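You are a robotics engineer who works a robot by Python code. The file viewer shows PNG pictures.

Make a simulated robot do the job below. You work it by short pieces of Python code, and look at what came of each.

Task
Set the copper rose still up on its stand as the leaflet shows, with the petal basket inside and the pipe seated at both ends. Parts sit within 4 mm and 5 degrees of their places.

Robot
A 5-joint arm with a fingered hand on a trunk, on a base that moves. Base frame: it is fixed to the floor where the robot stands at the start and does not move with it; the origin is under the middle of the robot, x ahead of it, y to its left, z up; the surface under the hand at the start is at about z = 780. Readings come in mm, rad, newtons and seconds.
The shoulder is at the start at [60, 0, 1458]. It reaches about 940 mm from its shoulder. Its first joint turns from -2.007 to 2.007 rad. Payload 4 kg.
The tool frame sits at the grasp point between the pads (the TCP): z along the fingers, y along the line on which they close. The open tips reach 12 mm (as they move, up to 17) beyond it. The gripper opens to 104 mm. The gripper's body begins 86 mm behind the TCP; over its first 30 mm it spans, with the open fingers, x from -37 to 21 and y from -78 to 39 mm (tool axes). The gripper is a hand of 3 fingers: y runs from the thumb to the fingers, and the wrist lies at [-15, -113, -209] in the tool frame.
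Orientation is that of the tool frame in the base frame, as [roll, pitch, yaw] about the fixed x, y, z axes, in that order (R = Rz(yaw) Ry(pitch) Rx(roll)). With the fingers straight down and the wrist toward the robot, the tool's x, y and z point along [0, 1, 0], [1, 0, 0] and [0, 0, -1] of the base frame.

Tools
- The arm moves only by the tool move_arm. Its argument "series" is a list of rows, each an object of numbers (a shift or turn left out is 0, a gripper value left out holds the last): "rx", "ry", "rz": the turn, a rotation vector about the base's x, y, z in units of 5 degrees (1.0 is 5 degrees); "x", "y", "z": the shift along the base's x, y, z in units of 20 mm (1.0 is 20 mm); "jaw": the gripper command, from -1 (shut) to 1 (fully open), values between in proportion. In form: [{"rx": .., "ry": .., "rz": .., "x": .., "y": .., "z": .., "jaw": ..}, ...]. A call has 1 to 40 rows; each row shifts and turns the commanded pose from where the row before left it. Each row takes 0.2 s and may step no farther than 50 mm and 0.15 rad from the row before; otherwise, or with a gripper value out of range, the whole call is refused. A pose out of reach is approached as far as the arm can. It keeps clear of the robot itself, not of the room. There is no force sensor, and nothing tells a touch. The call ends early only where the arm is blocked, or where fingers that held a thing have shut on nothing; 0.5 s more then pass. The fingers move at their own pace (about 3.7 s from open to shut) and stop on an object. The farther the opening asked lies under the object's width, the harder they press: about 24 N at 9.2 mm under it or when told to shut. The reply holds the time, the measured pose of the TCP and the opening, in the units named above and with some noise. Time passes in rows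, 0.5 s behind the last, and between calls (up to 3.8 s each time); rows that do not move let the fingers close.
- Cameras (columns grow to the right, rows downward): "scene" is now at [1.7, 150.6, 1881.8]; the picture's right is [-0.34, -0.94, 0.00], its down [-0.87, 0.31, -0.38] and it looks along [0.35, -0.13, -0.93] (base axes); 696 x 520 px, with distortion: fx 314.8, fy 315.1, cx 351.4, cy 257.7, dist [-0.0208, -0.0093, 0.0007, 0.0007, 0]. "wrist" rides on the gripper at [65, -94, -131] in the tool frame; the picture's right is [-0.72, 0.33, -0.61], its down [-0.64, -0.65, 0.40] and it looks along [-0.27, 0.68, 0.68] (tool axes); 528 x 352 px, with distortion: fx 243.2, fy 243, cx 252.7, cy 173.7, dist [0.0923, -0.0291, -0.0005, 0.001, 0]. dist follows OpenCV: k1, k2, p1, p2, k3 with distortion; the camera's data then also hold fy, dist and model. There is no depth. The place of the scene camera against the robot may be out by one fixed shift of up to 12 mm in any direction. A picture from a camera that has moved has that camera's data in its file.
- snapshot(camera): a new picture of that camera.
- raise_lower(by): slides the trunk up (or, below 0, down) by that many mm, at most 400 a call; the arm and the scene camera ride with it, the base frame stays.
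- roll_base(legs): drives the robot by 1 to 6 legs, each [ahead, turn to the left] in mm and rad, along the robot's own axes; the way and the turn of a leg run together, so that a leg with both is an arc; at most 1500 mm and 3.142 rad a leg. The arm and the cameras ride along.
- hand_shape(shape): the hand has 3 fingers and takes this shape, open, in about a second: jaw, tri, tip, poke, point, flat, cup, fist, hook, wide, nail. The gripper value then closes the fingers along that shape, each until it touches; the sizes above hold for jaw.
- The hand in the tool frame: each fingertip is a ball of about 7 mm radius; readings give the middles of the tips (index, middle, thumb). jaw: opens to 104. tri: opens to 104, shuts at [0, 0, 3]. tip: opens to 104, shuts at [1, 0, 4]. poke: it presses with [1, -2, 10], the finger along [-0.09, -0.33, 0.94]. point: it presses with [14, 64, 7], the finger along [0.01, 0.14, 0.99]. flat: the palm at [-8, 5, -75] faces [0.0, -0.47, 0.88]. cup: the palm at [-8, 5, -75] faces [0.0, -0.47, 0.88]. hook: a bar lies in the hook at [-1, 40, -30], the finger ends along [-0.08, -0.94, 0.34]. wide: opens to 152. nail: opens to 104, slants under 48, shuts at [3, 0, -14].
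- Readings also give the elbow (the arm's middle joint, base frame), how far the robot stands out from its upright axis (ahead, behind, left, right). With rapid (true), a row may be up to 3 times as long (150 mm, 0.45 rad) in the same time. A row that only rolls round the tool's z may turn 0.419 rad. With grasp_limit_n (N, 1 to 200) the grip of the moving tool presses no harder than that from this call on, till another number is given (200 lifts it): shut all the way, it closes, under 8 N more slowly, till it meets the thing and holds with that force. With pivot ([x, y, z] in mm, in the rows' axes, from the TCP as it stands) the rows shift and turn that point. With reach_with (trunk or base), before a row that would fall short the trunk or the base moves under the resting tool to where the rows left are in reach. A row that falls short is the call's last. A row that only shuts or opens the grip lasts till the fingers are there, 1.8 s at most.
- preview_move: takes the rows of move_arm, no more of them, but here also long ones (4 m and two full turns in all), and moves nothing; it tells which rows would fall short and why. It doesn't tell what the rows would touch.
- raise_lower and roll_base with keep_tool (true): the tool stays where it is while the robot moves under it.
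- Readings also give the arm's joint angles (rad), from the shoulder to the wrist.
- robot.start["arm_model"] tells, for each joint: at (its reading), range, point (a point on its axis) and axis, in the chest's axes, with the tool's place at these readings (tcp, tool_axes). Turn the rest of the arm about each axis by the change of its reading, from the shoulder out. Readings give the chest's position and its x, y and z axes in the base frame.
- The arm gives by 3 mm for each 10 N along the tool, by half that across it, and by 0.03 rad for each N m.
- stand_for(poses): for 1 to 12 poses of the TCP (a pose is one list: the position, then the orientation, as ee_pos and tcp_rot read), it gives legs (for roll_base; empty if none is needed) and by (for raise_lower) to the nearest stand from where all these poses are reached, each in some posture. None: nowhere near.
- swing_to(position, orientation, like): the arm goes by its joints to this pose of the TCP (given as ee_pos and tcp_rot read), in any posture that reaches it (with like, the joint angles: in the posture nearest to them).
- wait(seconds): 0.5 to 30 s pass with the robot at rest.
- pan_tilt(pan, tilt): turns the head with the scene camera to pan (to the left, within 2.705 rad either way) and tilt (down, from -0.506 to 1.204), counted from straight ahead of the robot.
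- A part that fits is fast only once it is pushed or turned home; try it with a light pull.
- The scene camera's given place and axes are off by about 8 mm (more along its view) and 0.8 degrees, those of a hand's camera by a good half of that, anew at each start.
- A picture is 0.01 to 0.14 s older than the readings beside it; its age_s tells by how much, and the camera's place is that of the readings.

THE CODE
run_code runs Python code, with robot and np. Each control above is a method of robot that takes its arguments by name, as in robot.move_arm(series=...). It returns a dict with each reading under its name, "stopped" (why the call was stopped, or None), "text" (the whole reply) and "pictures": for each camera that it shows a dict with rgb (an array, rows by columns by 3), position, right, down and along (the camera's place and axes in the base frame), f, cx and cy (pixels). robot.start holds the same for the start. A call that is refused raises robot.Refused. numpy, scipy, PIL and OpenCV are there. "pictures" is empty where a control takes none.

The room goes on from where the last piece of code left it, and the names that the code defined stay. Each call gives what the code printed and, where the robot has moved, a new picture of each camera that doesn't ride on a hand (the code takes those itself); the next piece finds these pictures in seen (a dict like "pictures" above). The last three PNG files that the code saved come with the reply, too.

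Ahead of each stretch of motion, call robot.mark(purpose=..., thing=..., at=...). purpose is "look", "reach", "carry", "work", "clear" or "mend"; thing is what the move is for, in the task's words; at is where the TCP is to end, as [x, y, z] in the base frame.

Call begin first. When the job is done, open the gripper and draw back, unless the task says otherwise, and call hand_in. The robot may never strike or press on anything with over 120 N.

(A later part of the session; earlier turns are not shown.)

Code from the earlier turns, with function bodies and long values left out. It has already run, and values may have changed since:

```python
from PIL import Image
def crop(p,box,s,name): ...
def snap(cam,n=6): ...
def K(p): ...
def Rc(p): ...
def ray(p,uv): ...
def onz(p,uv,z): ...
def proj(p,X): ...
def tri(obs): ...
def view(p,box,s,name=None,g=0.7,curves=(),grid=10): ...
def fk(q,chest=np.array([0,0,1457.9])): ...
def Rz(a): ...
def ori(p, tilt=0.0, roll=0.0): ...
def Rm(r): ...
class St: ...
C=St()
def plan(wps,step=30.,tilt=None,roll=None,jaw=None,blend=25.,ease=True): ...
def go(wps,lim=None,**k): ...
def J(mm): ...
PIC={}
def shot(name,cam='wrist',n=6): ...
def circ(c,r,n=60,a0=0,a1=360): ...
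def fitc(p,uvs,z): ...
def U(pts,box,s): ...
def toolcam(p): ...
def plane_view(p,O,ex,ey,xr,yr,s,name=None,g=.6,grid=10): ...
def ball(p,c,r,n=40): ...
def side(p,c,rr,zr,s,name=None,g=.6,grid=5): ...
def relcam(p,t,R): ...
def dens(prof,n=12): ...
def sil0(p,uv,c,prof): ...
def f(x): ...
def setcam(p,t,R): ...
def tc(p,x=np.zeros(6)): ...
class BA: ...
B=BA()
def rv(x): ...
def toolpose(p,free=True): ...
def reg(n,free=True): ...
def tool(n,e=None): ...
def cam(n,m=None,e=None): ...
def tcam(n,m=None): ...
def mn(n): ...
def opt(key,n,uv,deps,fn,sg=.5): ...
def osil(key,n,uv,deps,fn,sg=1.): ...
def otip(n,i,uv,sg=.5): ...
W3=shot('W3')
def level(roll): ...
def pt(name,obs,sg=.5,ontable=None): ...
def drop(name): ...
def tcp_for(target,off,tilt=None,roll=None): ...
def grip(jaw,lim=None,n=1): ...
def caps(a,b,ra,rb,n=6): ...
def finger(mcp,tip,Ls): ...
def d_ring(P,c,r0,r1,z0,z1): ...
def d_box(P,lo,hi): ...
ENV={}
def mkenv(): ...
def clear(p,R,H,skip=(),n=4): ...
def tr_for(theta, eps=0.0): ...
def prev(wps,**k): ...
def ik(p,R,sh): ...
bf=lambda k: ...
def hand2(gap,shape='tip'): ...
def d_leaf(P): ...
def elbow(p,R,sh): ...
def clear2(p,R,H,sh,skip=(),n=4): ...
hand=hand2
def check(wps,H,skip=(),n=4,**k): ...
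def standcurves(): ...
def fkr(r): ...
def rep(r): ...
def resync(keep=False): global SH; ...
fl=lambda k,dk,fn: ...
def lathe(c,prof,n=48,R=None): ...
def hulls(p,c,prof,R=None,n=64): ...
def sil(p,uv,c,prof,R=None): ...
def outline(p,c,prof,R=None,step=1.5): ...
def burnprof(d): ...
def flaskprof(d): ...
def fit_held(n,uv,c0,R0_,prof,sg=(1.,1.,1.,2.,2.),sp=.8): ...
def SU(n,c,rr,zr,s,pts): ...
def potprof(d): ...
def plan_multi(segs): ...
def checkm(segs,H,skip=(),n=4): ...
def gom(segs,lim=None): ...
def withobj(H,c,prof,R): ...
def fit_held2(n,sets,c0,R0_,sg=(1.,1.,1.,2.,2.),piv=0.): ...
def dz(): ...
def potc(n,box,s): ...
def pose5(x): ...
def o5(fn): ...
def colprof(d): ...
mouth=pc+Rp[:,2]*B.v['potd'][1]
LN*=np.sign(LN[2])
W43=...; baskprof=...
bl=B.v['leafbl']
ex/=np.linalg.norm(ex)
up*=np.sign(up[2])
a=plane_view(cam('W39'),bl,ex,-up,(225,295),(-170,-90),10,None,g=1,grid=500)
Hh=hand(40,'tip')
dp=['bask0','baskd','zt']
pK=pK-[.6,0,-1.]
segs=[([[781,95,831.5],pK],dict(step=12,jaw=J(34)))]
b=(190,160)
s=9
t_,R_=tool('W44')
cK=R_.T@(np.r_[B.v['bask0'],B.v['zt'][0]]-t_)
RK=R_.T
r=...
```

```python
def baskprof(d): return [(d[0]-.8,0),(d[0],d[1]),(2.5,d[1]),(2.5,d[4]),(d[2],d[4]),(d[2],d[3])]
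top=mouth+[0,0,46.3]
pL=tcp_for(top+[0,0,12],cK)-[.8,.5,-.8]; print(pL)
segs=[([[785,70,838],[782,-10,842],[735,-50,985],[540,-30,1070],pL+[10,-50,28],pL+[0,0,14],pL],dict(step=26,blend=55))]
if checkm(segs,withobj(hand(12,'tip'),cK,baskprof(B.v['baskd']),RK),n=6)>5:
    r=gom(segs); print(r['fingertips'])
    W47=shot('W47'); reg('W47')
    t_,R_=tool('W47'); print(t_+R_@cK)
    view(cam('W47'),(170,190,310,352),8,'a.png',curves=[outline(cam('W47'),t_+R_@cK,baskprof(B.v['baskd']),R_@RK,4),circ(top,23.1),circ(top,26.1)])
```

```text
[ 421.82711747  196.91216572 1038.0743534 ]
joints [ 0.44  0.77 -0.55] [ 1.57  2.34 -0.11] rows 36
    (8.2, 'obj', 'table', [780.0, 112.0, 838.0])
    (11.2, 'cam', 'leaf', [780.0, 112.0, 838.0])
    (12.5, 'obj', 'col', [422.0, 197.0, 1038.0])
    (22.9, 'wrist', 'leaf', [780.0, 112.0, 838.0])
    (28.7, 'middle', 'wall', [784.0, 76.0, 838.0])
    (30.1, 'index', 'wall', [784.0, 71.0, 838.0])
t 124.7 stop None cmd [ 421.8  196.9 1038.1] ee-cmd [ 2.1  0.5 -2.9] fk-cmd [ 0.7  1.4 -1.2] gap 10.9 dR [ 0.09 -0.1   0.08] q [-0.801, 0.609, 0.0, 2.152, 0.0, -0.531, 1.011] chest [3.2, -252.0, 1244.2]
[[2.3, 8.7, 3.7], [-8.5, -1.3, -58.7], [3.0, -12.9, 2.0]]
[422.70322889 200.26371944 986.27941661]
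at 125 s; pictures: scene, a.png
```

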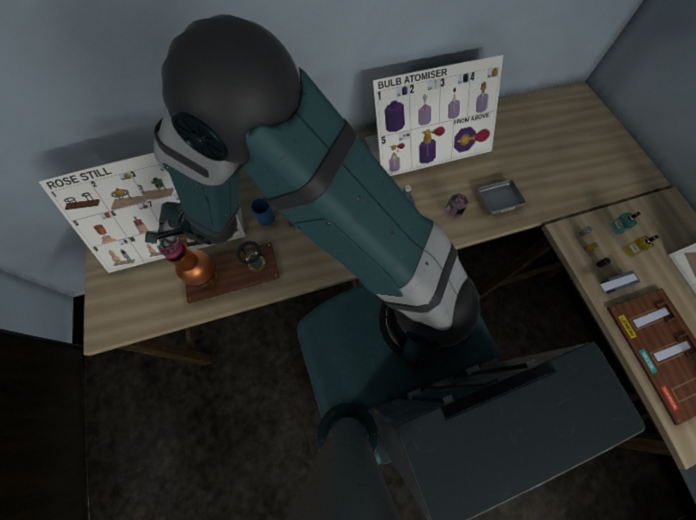

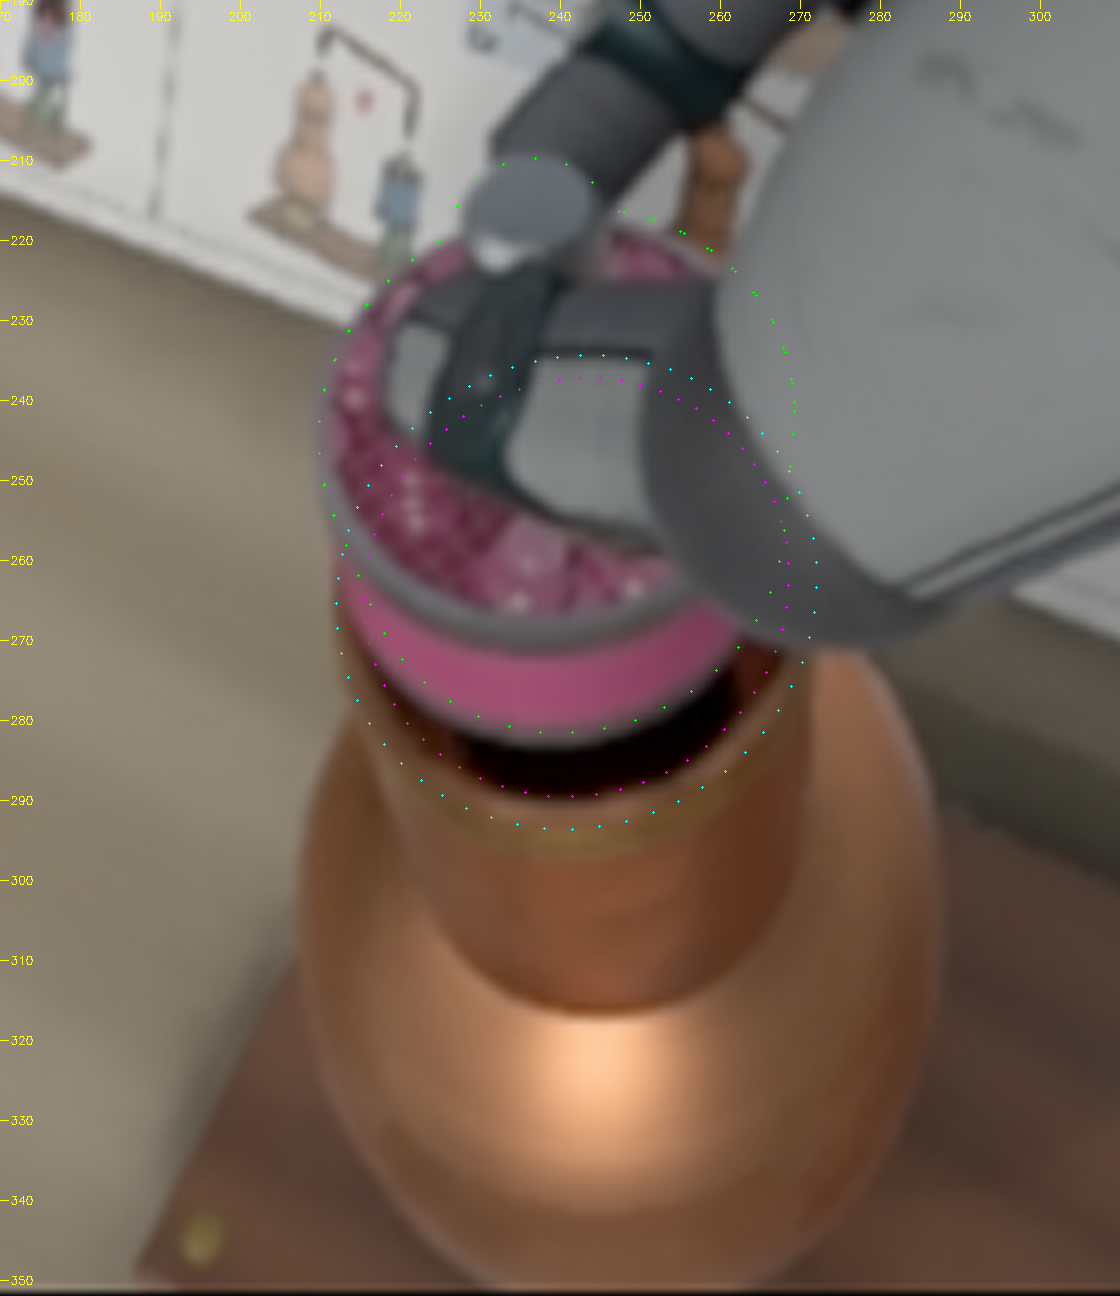

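```python
b=(170,190);s=8
B.var('ctop',top,[1.,1.,1.])
osil('ci','W47',U([(570,800),(480,782),(410,730),(365,660),(660,782),(730,735),(780,665)],b,s),['ctop','colin'],lambda c,i:(c,[(i[0],0)]),.7)
osil('co','W47',U([(330,590),(350,700),(385,820),(810,760),(813,680)],b,s),['ctop'],lambda c:(c,[(26.2,-55),(26.3,0)]),1.)
osil('po1','W47',U([(297,920),(330,760),(330,1100),(430,1240),(945,910),(900,710),(900,1120),(800,1255)],b,s),['pot1','potd'],o5(potprof),1.5)
pt('sB',dict(W47=U((202,1237),b,s)),sg=.4)
osil('co','W42',U([(800,455),(900,489),(1000,522),(700,697),(800,733),(1023,550),(1000,630)],(0,110),4.3),['ctop'],lambda c:(c,[(26.2,-55),(26.3,0)]),1.)
B.solve(3); B.show(['mw','ctop','pot1','W47','L'],bad=3)
T=tcam('W47'); cK2=cK+0.8*(-1.7*T['right']-0.5*T['down'])
t_,R_=tool('W47'); e=B.v['ctop']-(t_+R_@cK2); print(e)
r=go([C.p+[e[0],e[1],-5],C.p+[e[0],e[1],e[2]-7]],step=5,blend=2); print(r['fingertips'])
W48=shot('W48'); reg('W48'); t_,R_=tool('W48')
view(cam('W48'),(170,190,310,352),8,'a.png',curves=[outline(cam('W48'),t_+R_@cK2,baskprof(B.v['baskd']),R_@RK,4),circ(B.v['ctop'],23.1),circ(B.v['ctop'],26.1)])
```

```text
mw [-2.63  0.49 -3.53 -0.15  0.02  0.74] +- [0.2 0.3 0.3 0.1 0.1 0.1]
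ctop [421.09 199.81 976.15] +- [0.5 0.4 0.6]
pot1 [421.18 199.89 841.53   0.01   0.05] +- [0.7 0.6 0.8 0.4 0.4]
W47 [ 0.13  0.05 -0.05 -0.02 -0.01  0.  ] +- [0.4 0.4 0.5 0.1 0.1 0.1]
L [420.81 200.72] +- [0.3 0.3]
[ -1.4870639   -1.83785709 -10.41208137]
t 126.0 stop None cmd [ 420.3  195.1 1020.7] ee-cmd [ 1.6 -0.6 -3. ] fk-cmd [ 0.7 -0.1 -1.4] gap 9.4 dR [-0.08 -0.11 -0.07] q [-0.799, 0.653, 0.0, 2.154, 0.0, -0.576, 1.011] chest [3.3, -251.9, 1244.2]
[[1.8, 10.7, 3.6], [-8.5, -1.3, -58.7], [0.2, -13.3, 2.6]]
at 126 s; pictures: scene, a.png
```

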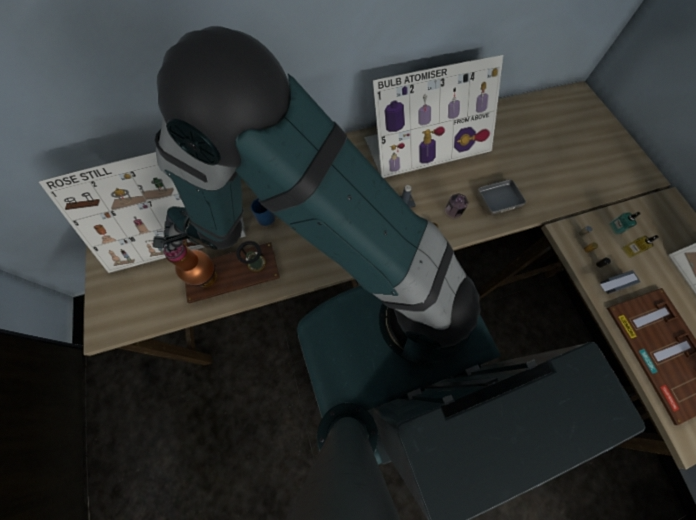

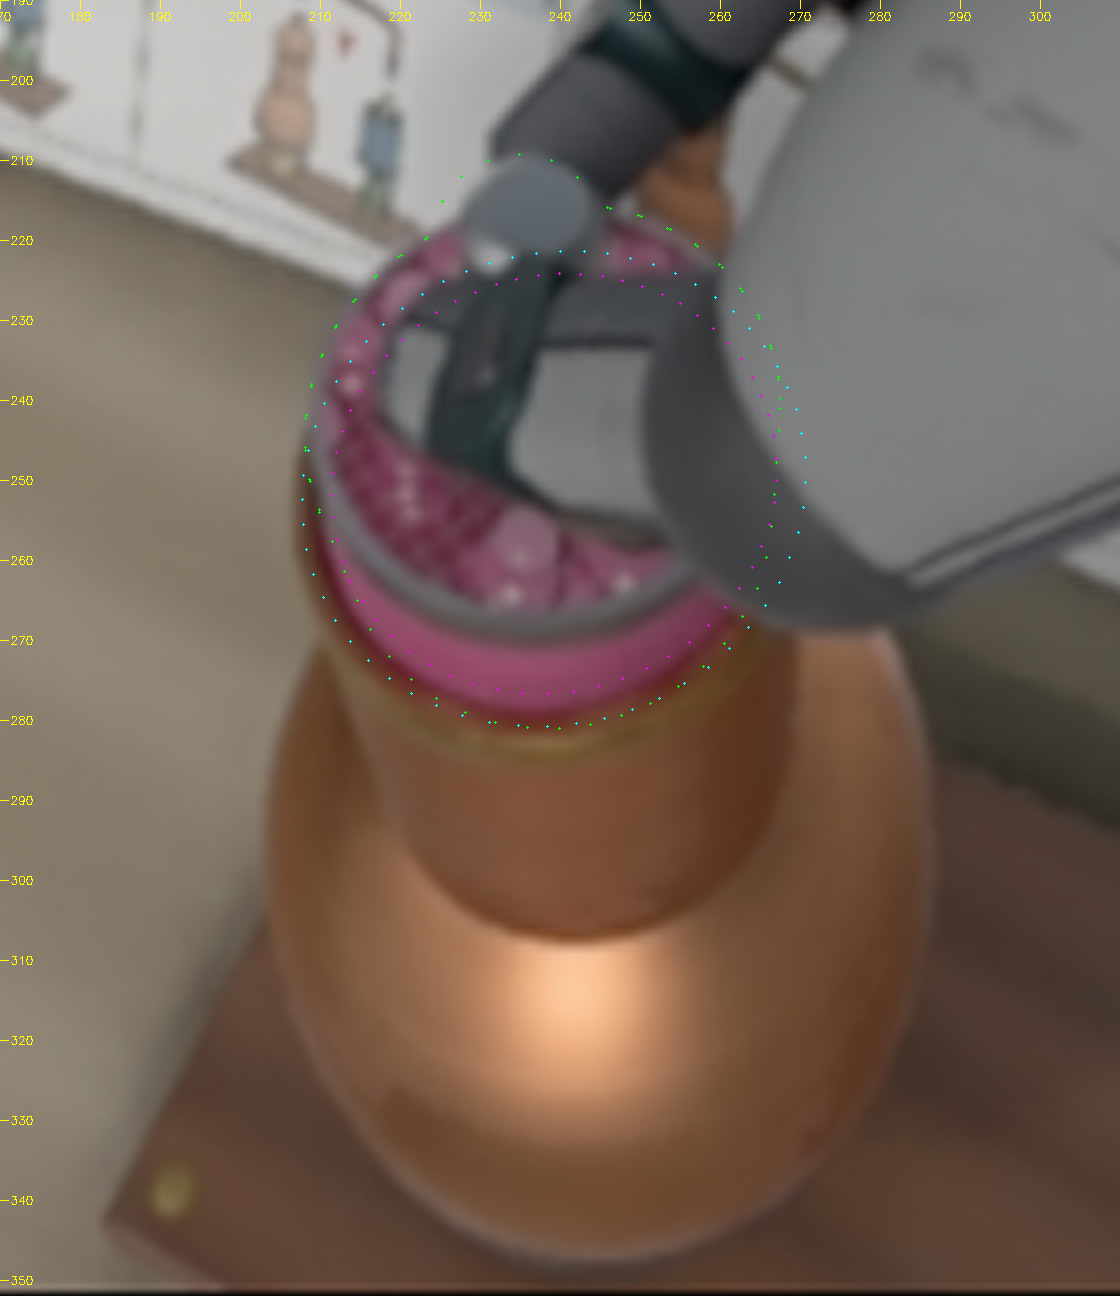

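```python
print(proj(cam('W48'),B.v['sB']),U((171,1192),b,s))
pt('sB',dict(W48=U((171,1192),b,s)),sg=.4)
osil('po1','W48',U([(265,840),(300,700),(310,1060),(420,1195),(936,870),(900,660),(890,1080),(780,1205)],b,s),['pot1','potd'],o5(potprof),1.5)
B.solve(2); t_,R_=tool('W48'); print(B.v['W48'],B.v['ctop']-(t_+R_@cK2))
r=go(C.p+[0.6,0.3,-20],step=6); print(r['fingertips'])
W49=shot('W49'); reg('W49'); t_,R_=tool('W49')
view(cam('W49'),(170,170,310,332),8,'a.png',curves=[outline(cam('W49'),t_+R_@cK2,baskprof(B.v['baskd']),R_@RK,4),circ(B.v['ctop'],23.1),circ(B.v['ctop'],26.1)])
```

```text
[192.21596362 338.27981104] [191.375 339.   ]
[ 0.39317671 -0.14873381 -0.03004439 -0.0266512  -0.06049663 -0.00861042] [0.54900524 0.74222234 6.80421231]
t 127.4 stop None cmd [ 420.9  195.4 1000.7] ee-cmd [ 2.2  0.5 -2.3] fk-cmd [ 0.9  0.5 -0.2] gap 9.4 dR [ 0.15 -0.09  0.01] q [-0.799, 0.709, 0.0, 2.136, 0.0, -0.616, 1.011] chest [3.2, -252.0, 1244.2]
[[1.8, 10.7, 3.6], [-8.5, -1.3, -58.7], [0.2, -13.3, 2.6]]
at 127 s; pictures: scene, a.png
```

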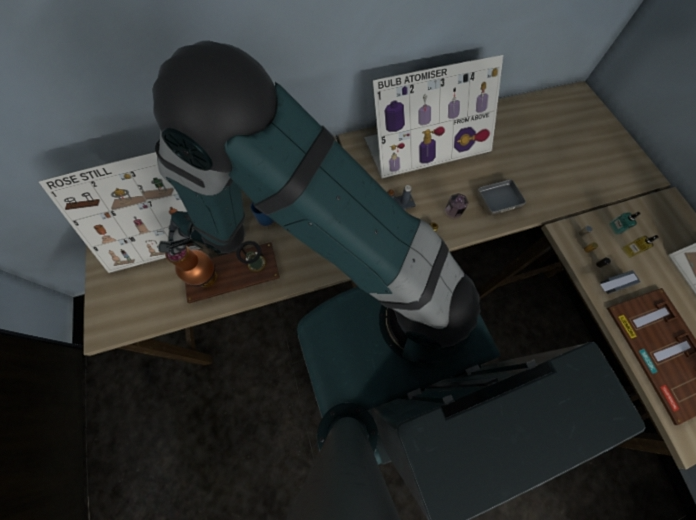

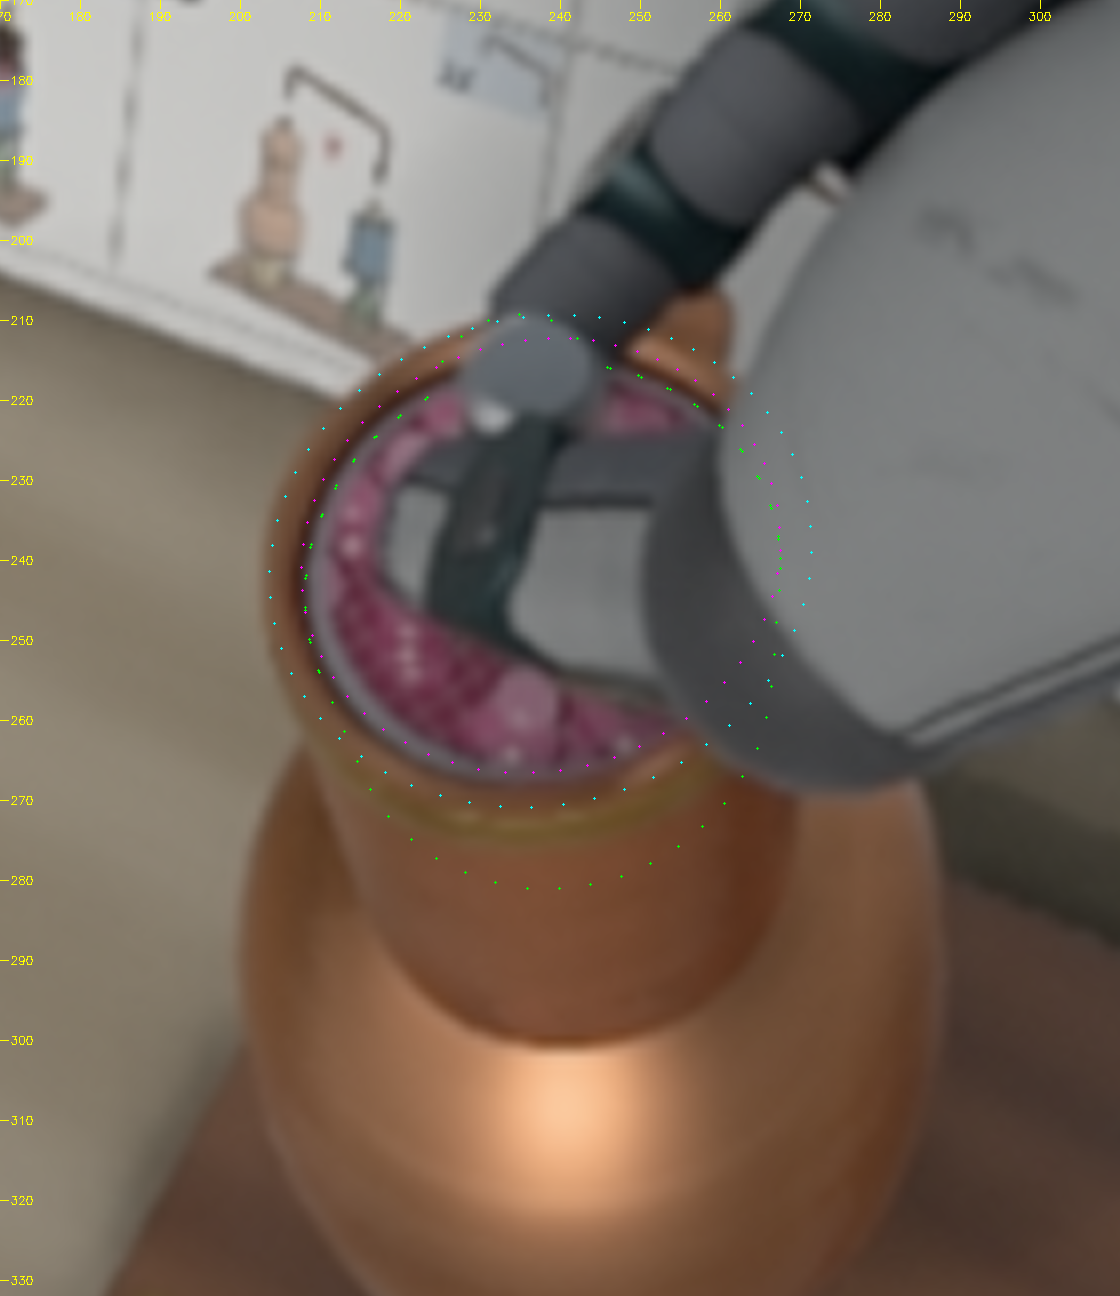

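```python
ENV['col']=lambda P:d_ring(P,B.v['ctop'],23,26.3,900,976.2)
p=C.p+[0,0,-15.5]; print(clear(p,ori(p,C.tilt,C.roll),hand(10,'tip')),clear(p,ori(p,C.tilt,C.roll),hand(22,'tip')))
r=go(C.p+[0,0,-13],step=5)
if dz()<.7: r=go(C.p+[0,0,-2],step=5)
print(r['fingertips'])
W50=shot('W50'); reg('W50',False)
robot.mark(purpose='clear',thing='petal basket',at=[424,170,1020])
r=grip(J(21))
r=go(C.p+[0,-4,10],step=6,ease=False)
W51=shot('W51'); reg('W51')
Image.fromarray(np.hstack([view(cam(n),(190,185,285,295),7.5,None,curves=[circ(B.v['ctop'],23.1),circ(B.v['ctop']+[0,0,12.5],6,20)]) for n in('W50','W51')])).save('a.png')
view(W3,(275,283,375,352),12,'b.png')
```

```text
[(3.8, 'thumb', 'col'), (4.8, 'index', 'col'), (17.7, 'middle', 'col'), (39.9, 'thenar', 'col')] [(0.5, 'index', 'col'), (0.7, 'thumb', 'col'), (17.7, 'middle', 'col'), (39.9, 'thenar', 'col')]
t 128.8 stop None cmd [420.9 195.4 987.7] ee-cmd [ 2.3  0.3 -0.6] fk-cmd [ 0.3 -0.1 -0.9] gap 9.4 dR [ 0.15 -0.09  0.07] q [-0.799, 0.747, 0.0, 2.126, 0.0, -0.642, 1.011] chest [3.2, -252.0, 1244.2]
t 129.3 stop None cmd [420.9 195.4 985.7] ee-cmd [ 2.4  1.9 -2.5] fk-cmd [-0.1  1.2 -1. ] gap 9.4 dR [ 0.15 -0.09  0.07] q [-0.801, 0.754, 0.0, 2.122, 0.0, -0.646, 1.011] chest [3.2, -251.9, 1244.2]
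[[2.2, 9.1, 4.0], [-8.5, -1.3, -58.7], [0.2, -13.3, 2.6]]
t 130.6 stop None cmd [420.9 195.4 985.7] ee-cmd [ 2.2  1.7 -2.4] fk-cmd [0.2 1.4 0.2] gap 21.1 dR [ 0.15 -0.09  0.07] q [-0.801, 0.752, 0.0, 2.122, 0.0, -0.646, 1.011] chest [3.1, -252.1, 1244.2]
[[-0.1, 17.0, 3.6], [-7.9, -2.8, -50.1], [0.7, -18.5, 3.3]]
t 131.5 stop None cmd [420.9 191.4 995.7] ee-cmd [ 1.3  1.2 -2.7] fk-cmd [ 0.   1.  -0.6] gap 21.1 dR [ 0.1  -0.18  0.15] q [-0.796, 0.721, 0.0, 2.142, 0.0, -0.634, 1.009] chest [3.1, -252.1, 1244.2]
at 132 s; pictures: scene, a.png, b.png
```

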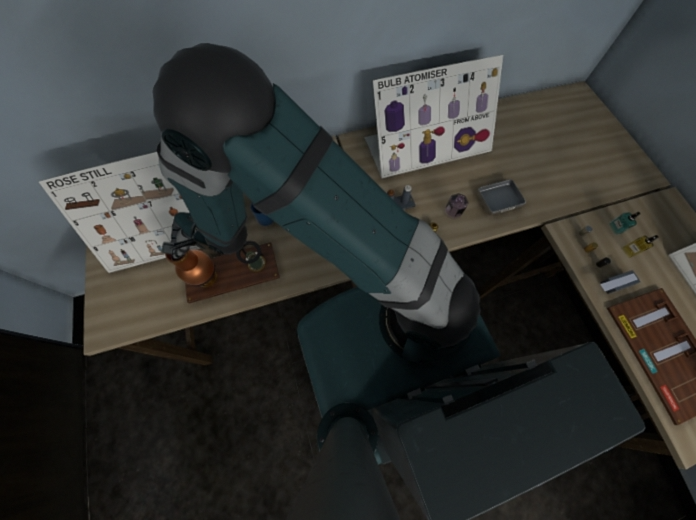

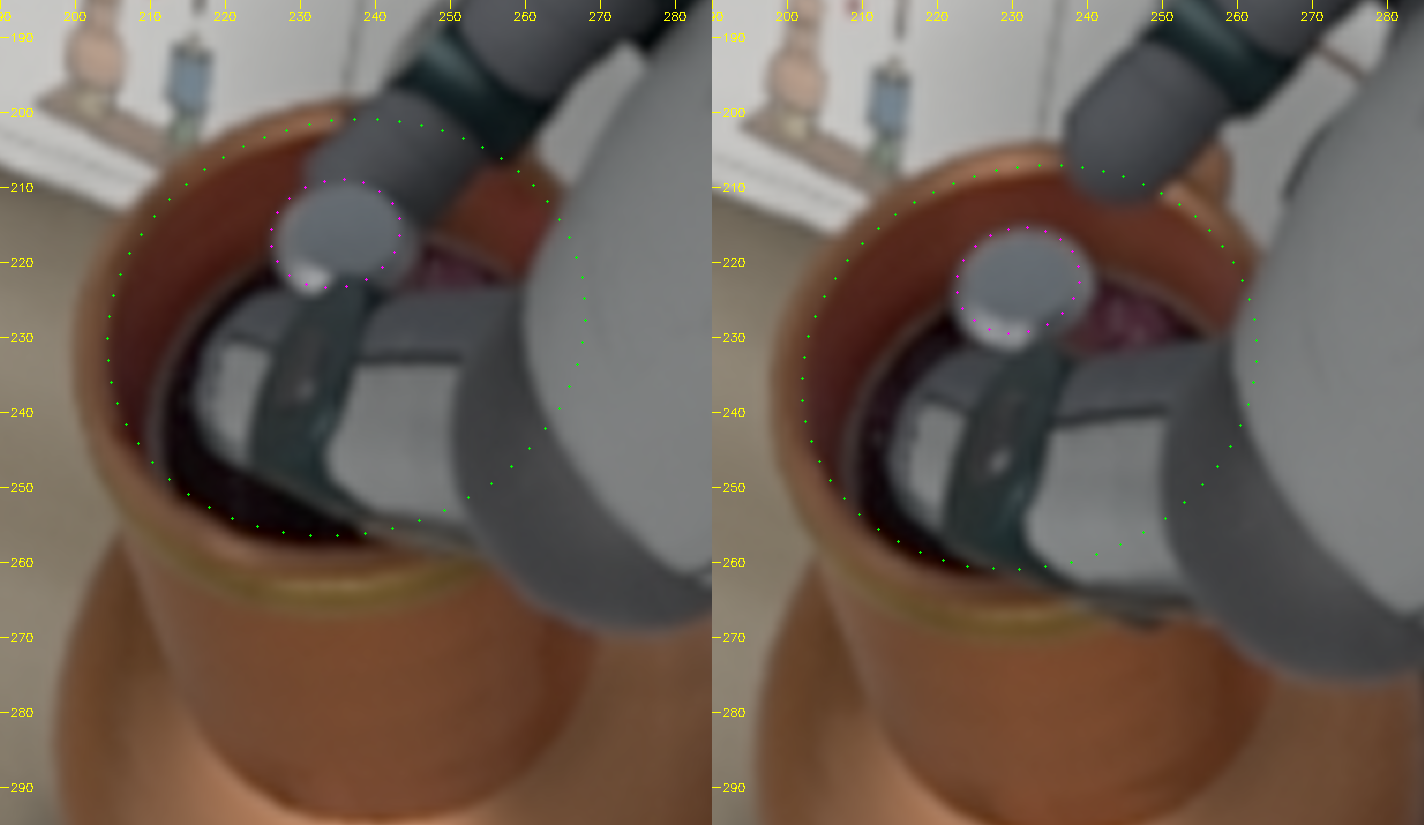

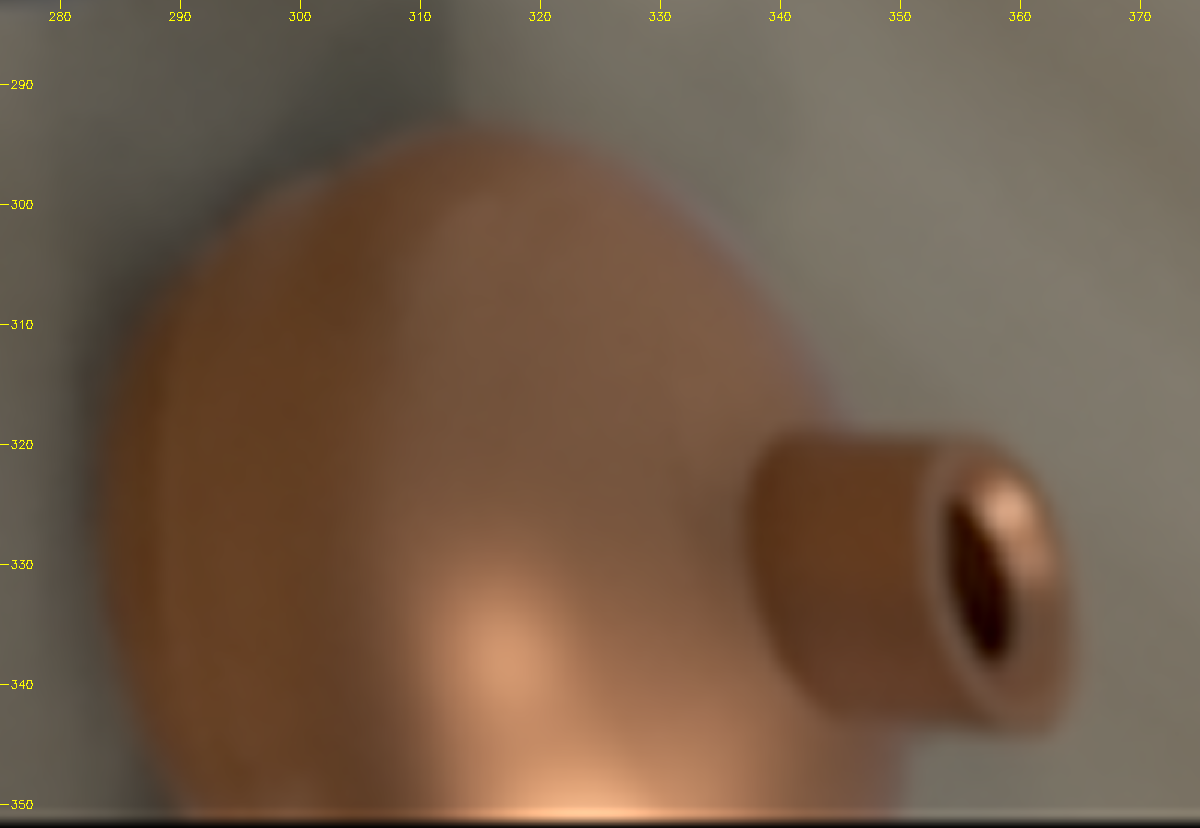

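```python
B.var('head0',B.v['headtop'][:2]); B.var('headd',[29,28,8.5,50,63.5,22.3,9],[2,4,1,3,2,.3,2])
def headprof(d): return [(d[5]-1.5,0),(d[5],1.5),(d[5],d[6]),(26,d[6]),(d[0]-.7,d[1]-5),(d[0],d[1]),(d[0]-1.5,d[1]+5),(d[0]-8,(d[1]+2.2*d[3])/3.2),(d[2],d[3]),(d[2],d[4])]
dp=['head0','headd','zt']; b=(275,283);s=12
osil('head','W3',U([(480,118),(600,148),(720,245),(820,370),(400,135),(300,175),(200,250),(120,390),(98,520),(130,690),(905,790)],b,s),dp,bf(headprof),1.5)
osil('spout','W3',U([(800,430),(950,433),(1040,500),(1076,640),(1040,738),(930,728),(830,718),(765,620),(745,520)],b,s),dp,bf(lambda d:[(d[2],d[3]),(d[2],d[4])]),.7)
B.add('ht',['head0','headd','zt','headtop'],lambda c,d,z,h:(np.r_[c,z[0]+d[4]]-h)/.2)
B.solve(3); B.show(['head0','headd'],bad=3)
ENV['col']=lambda P:np.minimum(d_ring(P,B.v['ctop'],0,26.3,900,976.2),d_ring(P,B.v['ctop'],0,7,900,989))
ENV['head']=lambda P:np.minimum.reduce([d_ring(P,B.v['head0'],0,r_,780,780.6+z_) for r_,z_ in dens(headprof(B.v['headd'])[5:],3)])
pH=tcp_for((*B.v['head0'],B.v['zt'][0]+B.v['headd'][1]-2),(-1.5,-2,3.7),0,0)
s1=[([424,150,1030],dict(step=16))]
s2=[([[520,-30,1030],pH+[-25,15,110],pH+[0,0,60]],dict(tilt=0,roll=0,jaw=J(80),step=30,blend=60))]
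m1=checkm(s1,hand(21,'tip')); m2=checkm(s1+s2+[([pH],{})],hand(90,'jaw'),skip=('col',),n=5)
if m1>2 and m2>8:
    r=gom(s1)
    W52=shot('W52'); reg('W52')
    robot.mark(purpose='reach',thing='onion head',at=[float(v) for v in pH])
    r=robot.hand_shape(shape='jaw'); rep(r)
    r=gom(s2)
    W53=shot('W53'); reg('W53')
    view(cam('W53'),(0,0,528,352),2.7,'a.png',grid=20,curves=[outline(cam('W53'),(*B.v['head0'],B.v['zt'][0]),headprof(B.v['headd']),None,3)])
    view(cam('W53'),(140,200,250,300),10,'b.png')
    view(cam('W52'),(130,190,260,352),7,'c.png',curves=[circ(B.v['ctop'],23.1),circ(B.v['ctop']+[0,0,12],6,20),circ(B.v['ctop']+[0,0,12-31.4],22.3)])
```

```text
head0 [ 686.53 -138.44] +- [0.6 0.8]
headd [29.47 26.58  8.46 51.08 64.65 22.34  8.6 ] +- [0.7 2.4 0.2 0.8 0.6 0.3 1.6]
  BAD ('tip', 'W15', 0) [-1.6  3.9]
joints [ 0.58  2.16 -0.63] [ 0.71  2.27 -0.62] rows 5
    (6.7, 'index', 'col', [421.0, 188.0, 999.0])
    (9.0, 'thumb', 'col', [421.0, 188.0, 999.0])
    (32.5, 'middle', 'col', [421.0, 188.0, 999.0])
    (54.3, 'thenar', 'col', [421.0, 188.0, 999.0])
joints [ 0.49  1.45 -0.63] [ 1.24  2.31 -0.14] rows 28
    (-3.5, 'thumb', 'pipe', [674.0, -128.0, 897.0])
    (11.5, 'thumb', 'head', [688.0, -137.0, 809.0])
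    (16.5, 'thenar', 'head', [688.0, -137.0, 809.0])
    (18.0, 'index', 'head', [688.0, -137.0, 809.0])
    (18.2, 'index', 'table', [688.0, -137.0, 809.0])
at 132 s; pictures: none, as the robot has not moved
```

```python
s2=[([[520,-30,1030],pH+[6,5,160],pH+[2,0,60]],dict(tilt=0,roll=0,jaw=J(78),step=30,blend=60))]
m2=checkm(s1+s2+[([pH],{})],hand(80,'jaw'),skip=('col',),n=5)
if m1>2 and m2>5:
    r=gom(s1)
    W52=shot('W52'); reg('W52')
    robot.mark(purpose='reach',thing='onion head',at=[float(v) for v in pH])
    r=robot.hand_shape(shape='jaw'); rep(r)
    r=gom(s2)
    W53=shot('W53'); reg('W53')
    view(cam('W53'),(0,0,528,352),2.7,'a.png',grid=20,curves=[outline(cam('W53'),(*B.v['head0'],B.v['zt'][0]),headprof(B.v['headd']),None,3)])
    view(cam('W53'),(140,200,250,300),10,'b.png')
    view(cam('W52'),(130,190,260,352),7,'c.png',curves=[circ(B.v['ctop'],23.1),circ(B.v['ctop']+[0,0,12],6,20),circ(B.v['ctop']+[0,0,12-31.4],22.3)])
```

```text
joints [ 0.5   1.45 -0.63] [ 1.24  2.32 -0.11] rows 29
    (8.2, 'thumb', 'head', [688.0, -137.0, 809.0])
    (13.4, 'index', 'head', [688.0, -137.0, 809.0])
    (13.7, 'middle', 'head', [688.0, -137.0, 809.0])
    (15.4, 'thumb', 'pipe', [688.0, -137.0, 809.0])
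    (16.5, 'thenar', 'head', [688.0, -137.0, 809.0])
t 132.9 stop None cmd [ 424.  150. 1030.] ee-cmd [ 2.3  1.  -1.6] fk-cmd [ 0.5  0.2 -0.7] gap 21.1 dR [ 0.03 -0.23  0.13] q [-0.738, 0.583, 0.0, 2.267, 0.0, -0.621, 1.009] chest [3.1, -252.2, 1244.2]
t 133.8 stop None cmd [ 424.  150. 1030.] ee-cmd [ 2.3  1.2 -2. ] fk-cmd [ 0.5  0.2 -0.8] gap 100.8 dR [ 0.03 -0.23  0.13] q [-0.738, 0.583, 0.0, 2.267, 0.0, -0.621, 1.007] chest [3.1, -252.1, 1244.2]
t 138.5 stop None cmd [ 690.3 -136.6  869.2] ee-cmd [ 2.2 -0.4 -3.4] fk-cmd [ 0.   1.1 -1.2] gap 77.9 dR [ 0.16 -0.3  -0.08] q [-0.129, 1.089, 0.0, 1.545, 0.0, -0.143, 0.002] chest [3.1, -252.2, 1244.2]
at 139 s; pictures: scene, a.png, b.png, c.png
```

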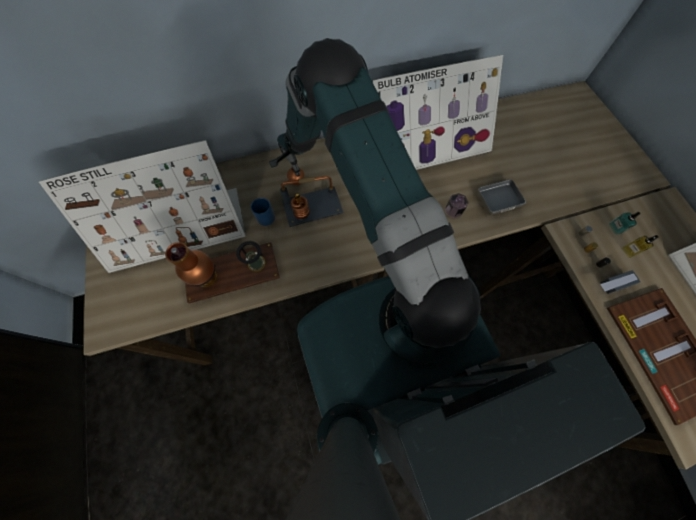

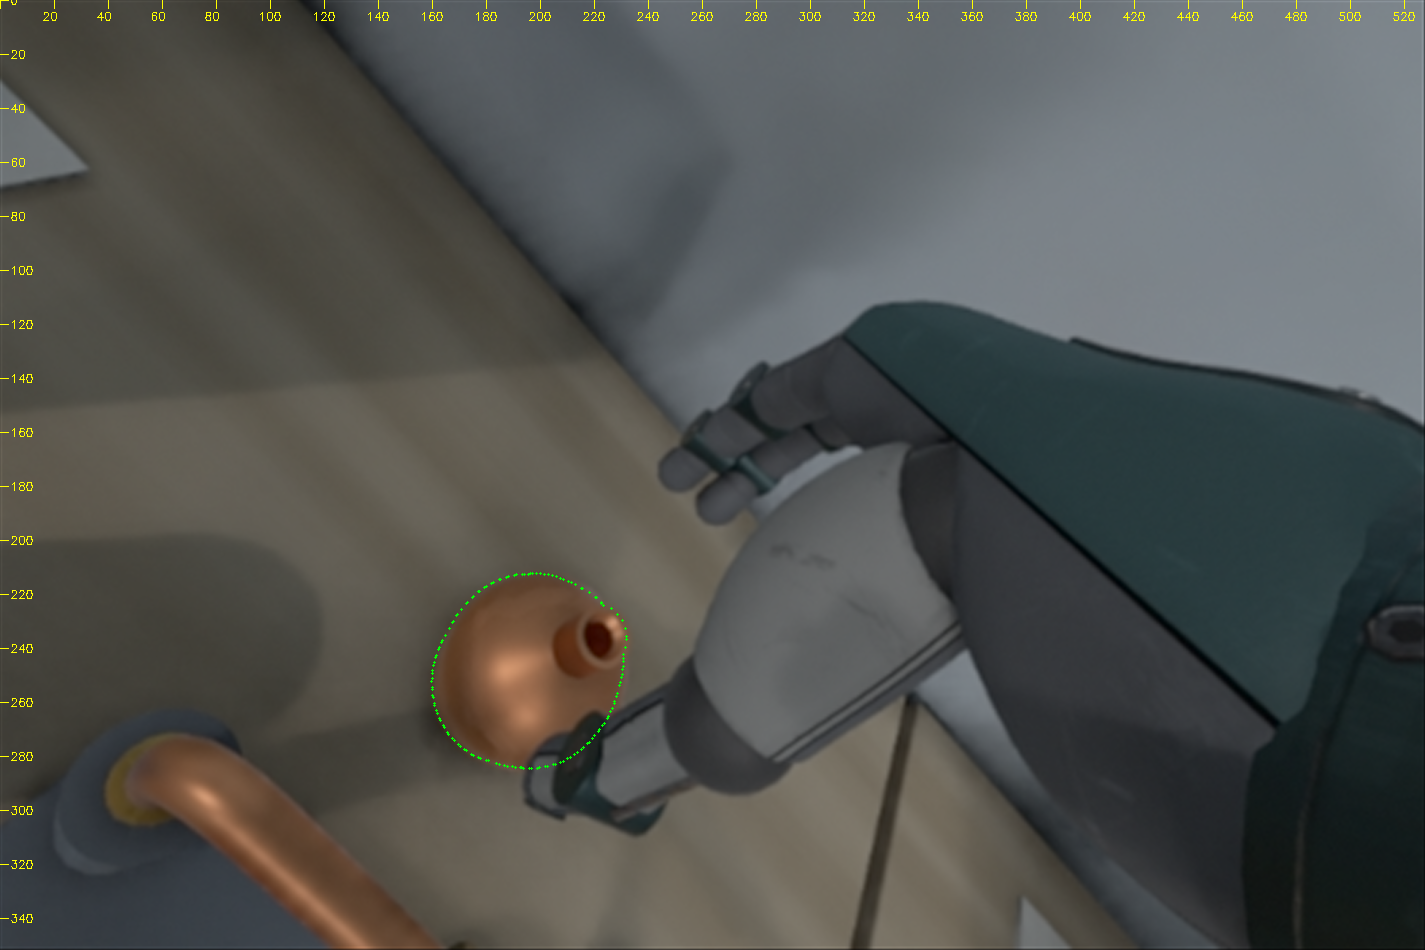

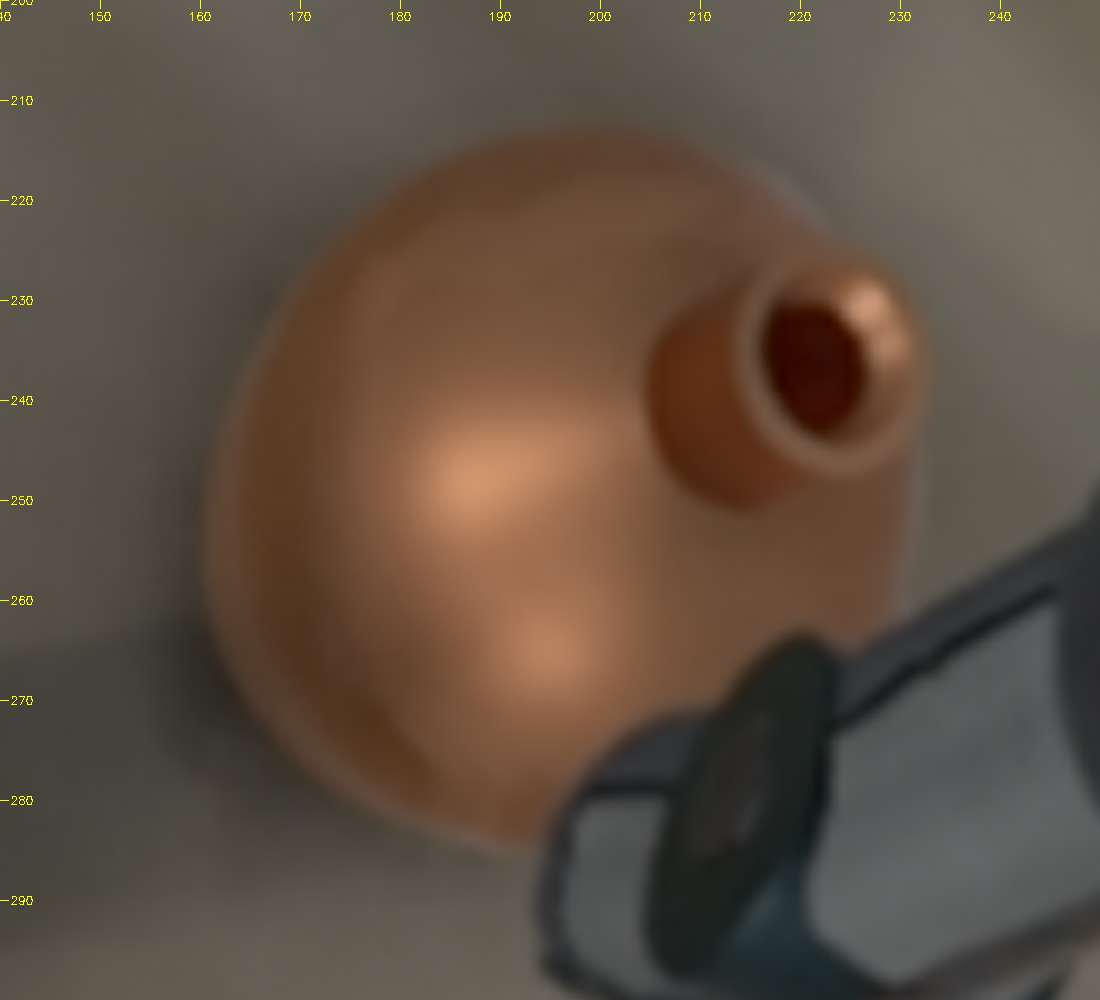

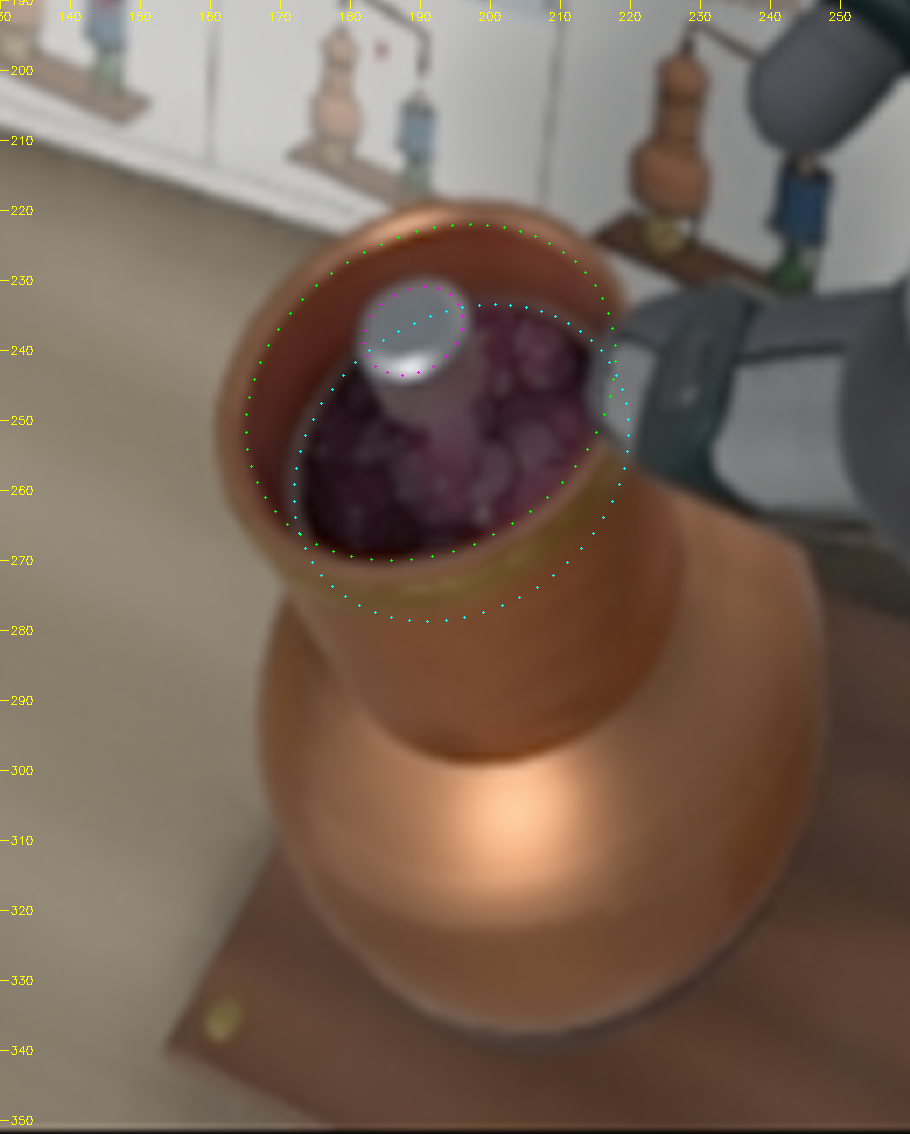

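```python
b=(140,200);s=10
osil('head','W53',U([(590,120),(720,155),(810,215),(450,155),(330,245),(240,385),(203,550),(240,690),(350,800),(490,855),(922,490),(900,590)],b,s),dp,bf(headprof),1.2)
osil('spout','W53',U([(645,390),(680,480),(745,512),(850,475),(910,435),(930,370),(895,290),(840,252),(680,320)],b,s),dp,bf(lambda d:[(d[2],d[3]),(d[2],d[4])]),.7)
pt('lbase',dict(W53=(33,63)),sg=.7)
b=(130,190);s=7
osil('ci','W52',U([(470,226),(560,255),(350,268),(275,345),(246,435),(280,525),(380,565),(490,545),(570,485)],b,s),['ctop','colin'],lambda c,i:(c,[(i[0],0)]),.7)
pt('sB',dict(W52=U((223,1019),b,s)),sg=.4)
B.solve(3); B.show(['head0','headd','ctop'],bad=3.3)
def bias(n): return tool(n)[0]-PIC[n]['cmd'][0]
print([bias(n).round(1) for n in('W47','W48','W52','W53')])
pH=tcp_for((*B.v['head0'],B.v['zt'][0]+26),(-1.5,-1.7,3.7),0,0)-bias('W53')
r=go([pH+[0,0,30],pH],step=15)
W54=shot('W54'); reg('W54')
r=grip(-1,12)
robot.mark(purpose='carry',thing='onion head',at=[421,201,997])
r=go(C.p+[1,0,22],step=9); print(r['fingertips'])
W55=shot('W55'); reg('W55')
t_,R_=tool('W54'); cH=R_.T@(np.r_[B.v['head0'],B.v['zt'][0]]-t_); RH=R_.T
Image.fromarray(np.hstack([view(tcam(n),(170,165,285,285),6,None,curves=[outline(tcam(n),cH,headprof(B.v['headd']),RH,3)]) for n in('W54','W55')])).save('a.png')
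```

```text
head0 [ 686.58 -139.09] +- [0.5 0.5]
headd [29.88 27.11  8.38 50.92 64.62 22.36  8.05] +- [0.4 1.4 0.2 0.7 0.6 0.3 1.3]
ctop [420.74 199.5  975.86] +- [0.4 0.4 0.6]
[array([ 2.2,  0.8, -2.4]), array([ 1.7,  0.2, -2.2]), array([ 2.2,  0.8, -0.8]), array([ 1.5,  0.5, -2.1])]
t 140.0 stop None cmd [ 686.6 -137.9  812.7] ee-cmd [ 1.3  0.8 -2.4] fk-cmd [-0.7  0.4 -1.3] gap 77.9 dR [ 0.03 -0.2  -0.02] q [-0.127, 1.225, 0.0, 1.47, 0.0, -0.201, 0.002] chest [3.2, -252.1, 1244.2]
t 142.0 stop None cmd [ 686.6 -137.9  812.7] ee-cmd [ 1.3  0.9 -2.9] fk-cmd [ 0.5  0.5 -0.7] gap 50.6 dR [ 0.03 -0.2  -0.02] q [-0.127, 1.225, 0.0, 1.468, 0.0, -0.202, 0.002] chest [3.3, -252.2, 1244.2]
[[5.5, 31.7, 3.6], [-10.1, 31.5, 3.8], [1.6, -34.8, 3.3]]
t 143.1 stop None cmd [ 687.6 -137.9  834.7] ee-cmd [ 1.8  0.7 -2.4] fk-cmd [ 0.1  0.7 -1.3] gap 50.2 dR [ 0.03 -0.2  -0.01] q [-0.127, 1.171, 0.0, 1.503, 0.0, -0.182, 0.002] chest [3.2, -252.1, 1244.2]
[[5.5, 31.7, 3.6], [-10.1, 31.5, 3.8], [1.6, -34.8, 3.3]]
at 143 s; pictures: scene, a.png
```

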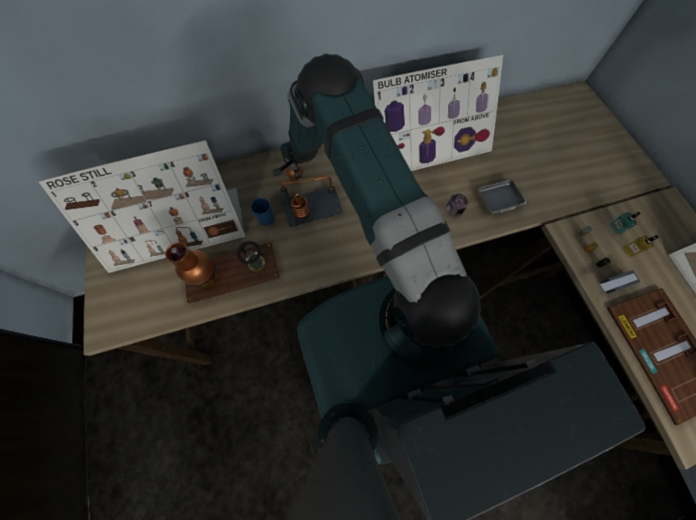

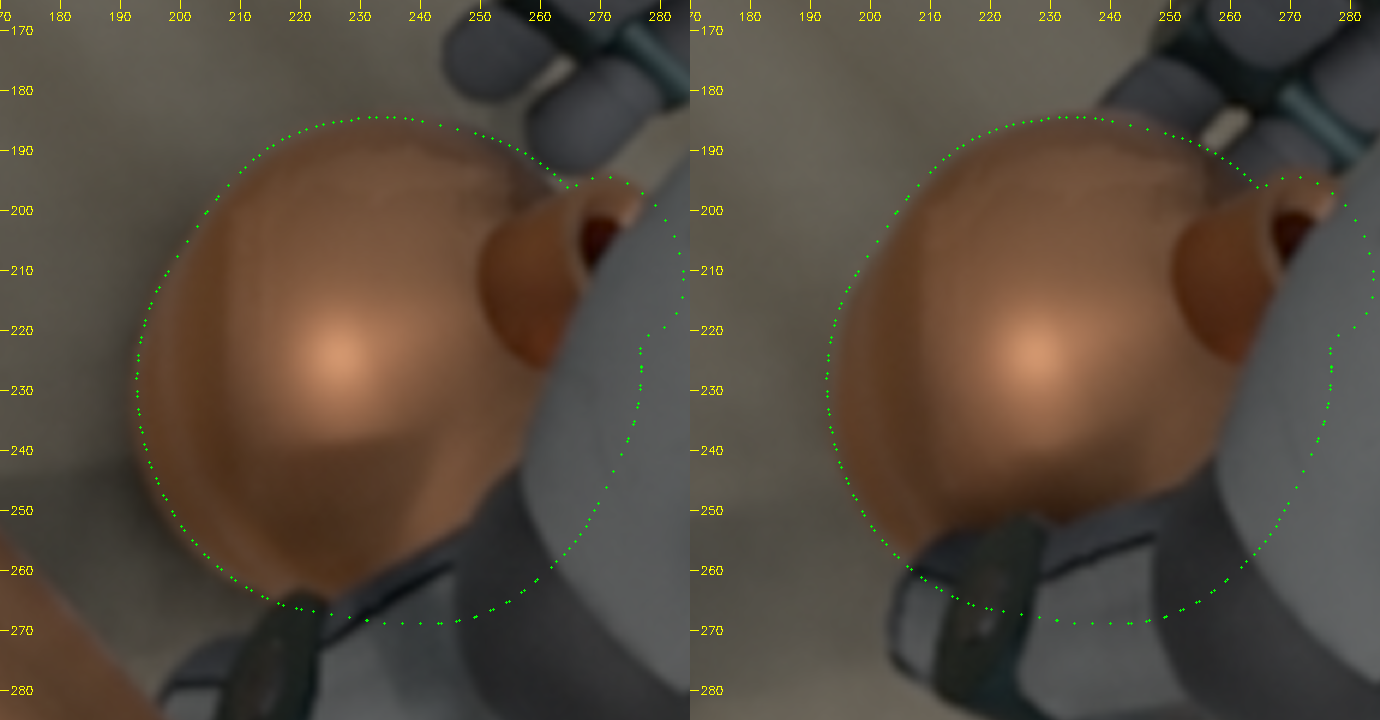

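```python
del ENV['head']
pL=tcp_for(B.v['ctop']+[0,0,15],cH)-[1.6,.6,-1.7]
segs=[([[688,-136,975],[560,-40,1060],pL+[15,-30,42],pL],dict(step=28,blend=60))]
if checkm(segs,withobj(hand(52,'jaw'),cH,headprof(B.v['headd']),RH),n=5)>5:
    r=gom(segs); print(r['fingertips'])
    W56=shot('W56'); reg('W56')
    t_,R_=tool('W56'); print(t_+R_@cH)
    view(cam('W56'),(85,170,285,320),7,'a.png',curves=[outline(cam('W56'),t_+R_@cH,headprof(B.v['headd']),R_@RH,4),circ(B.v['ctop'],23.1),circ(B.v['ctop'],26.1)])
```

```text
joints [ 0.45  1.51 -0.17] [1.16 2.06 0.03] rows 27
    (12.7, 'obj', 'col', [419.0, 201.0, 1023.0])
    (19.2, 'thenar', 'pipe', [688.0, -138.0, 838.0])
    (20.2, 'thumb', 'pipe', [688.0, -138.0, 838.0])
    (28.2, 'obj', 'table', [688.0, -138.0, 838.0])
    (33.2, 'index', 'col', [419.0, 201.0, 1023.0])
t 148.9 stop None cmd [ 419.2  200.7 1022.7] ee-cmd [ 3.1 -0.4 -0.9] fk-cmd [1.8 0.5 0.7] gap 49.4 dR [ 0.03 -0.1  -0.  ] q [-0.846, 0.614, 0.0, 1.909, 0.0, -0.028, -0.003] chest [3.3, -251.7, 1244.2]
[[5.0, 32.0, 4.1], [-10.1, 31.5, 3.8], [-0.5, -35.0, 2.8]]
[421.01943052 199.702031   991.84513015]
at 149 s; pictures: scene, a.png
```

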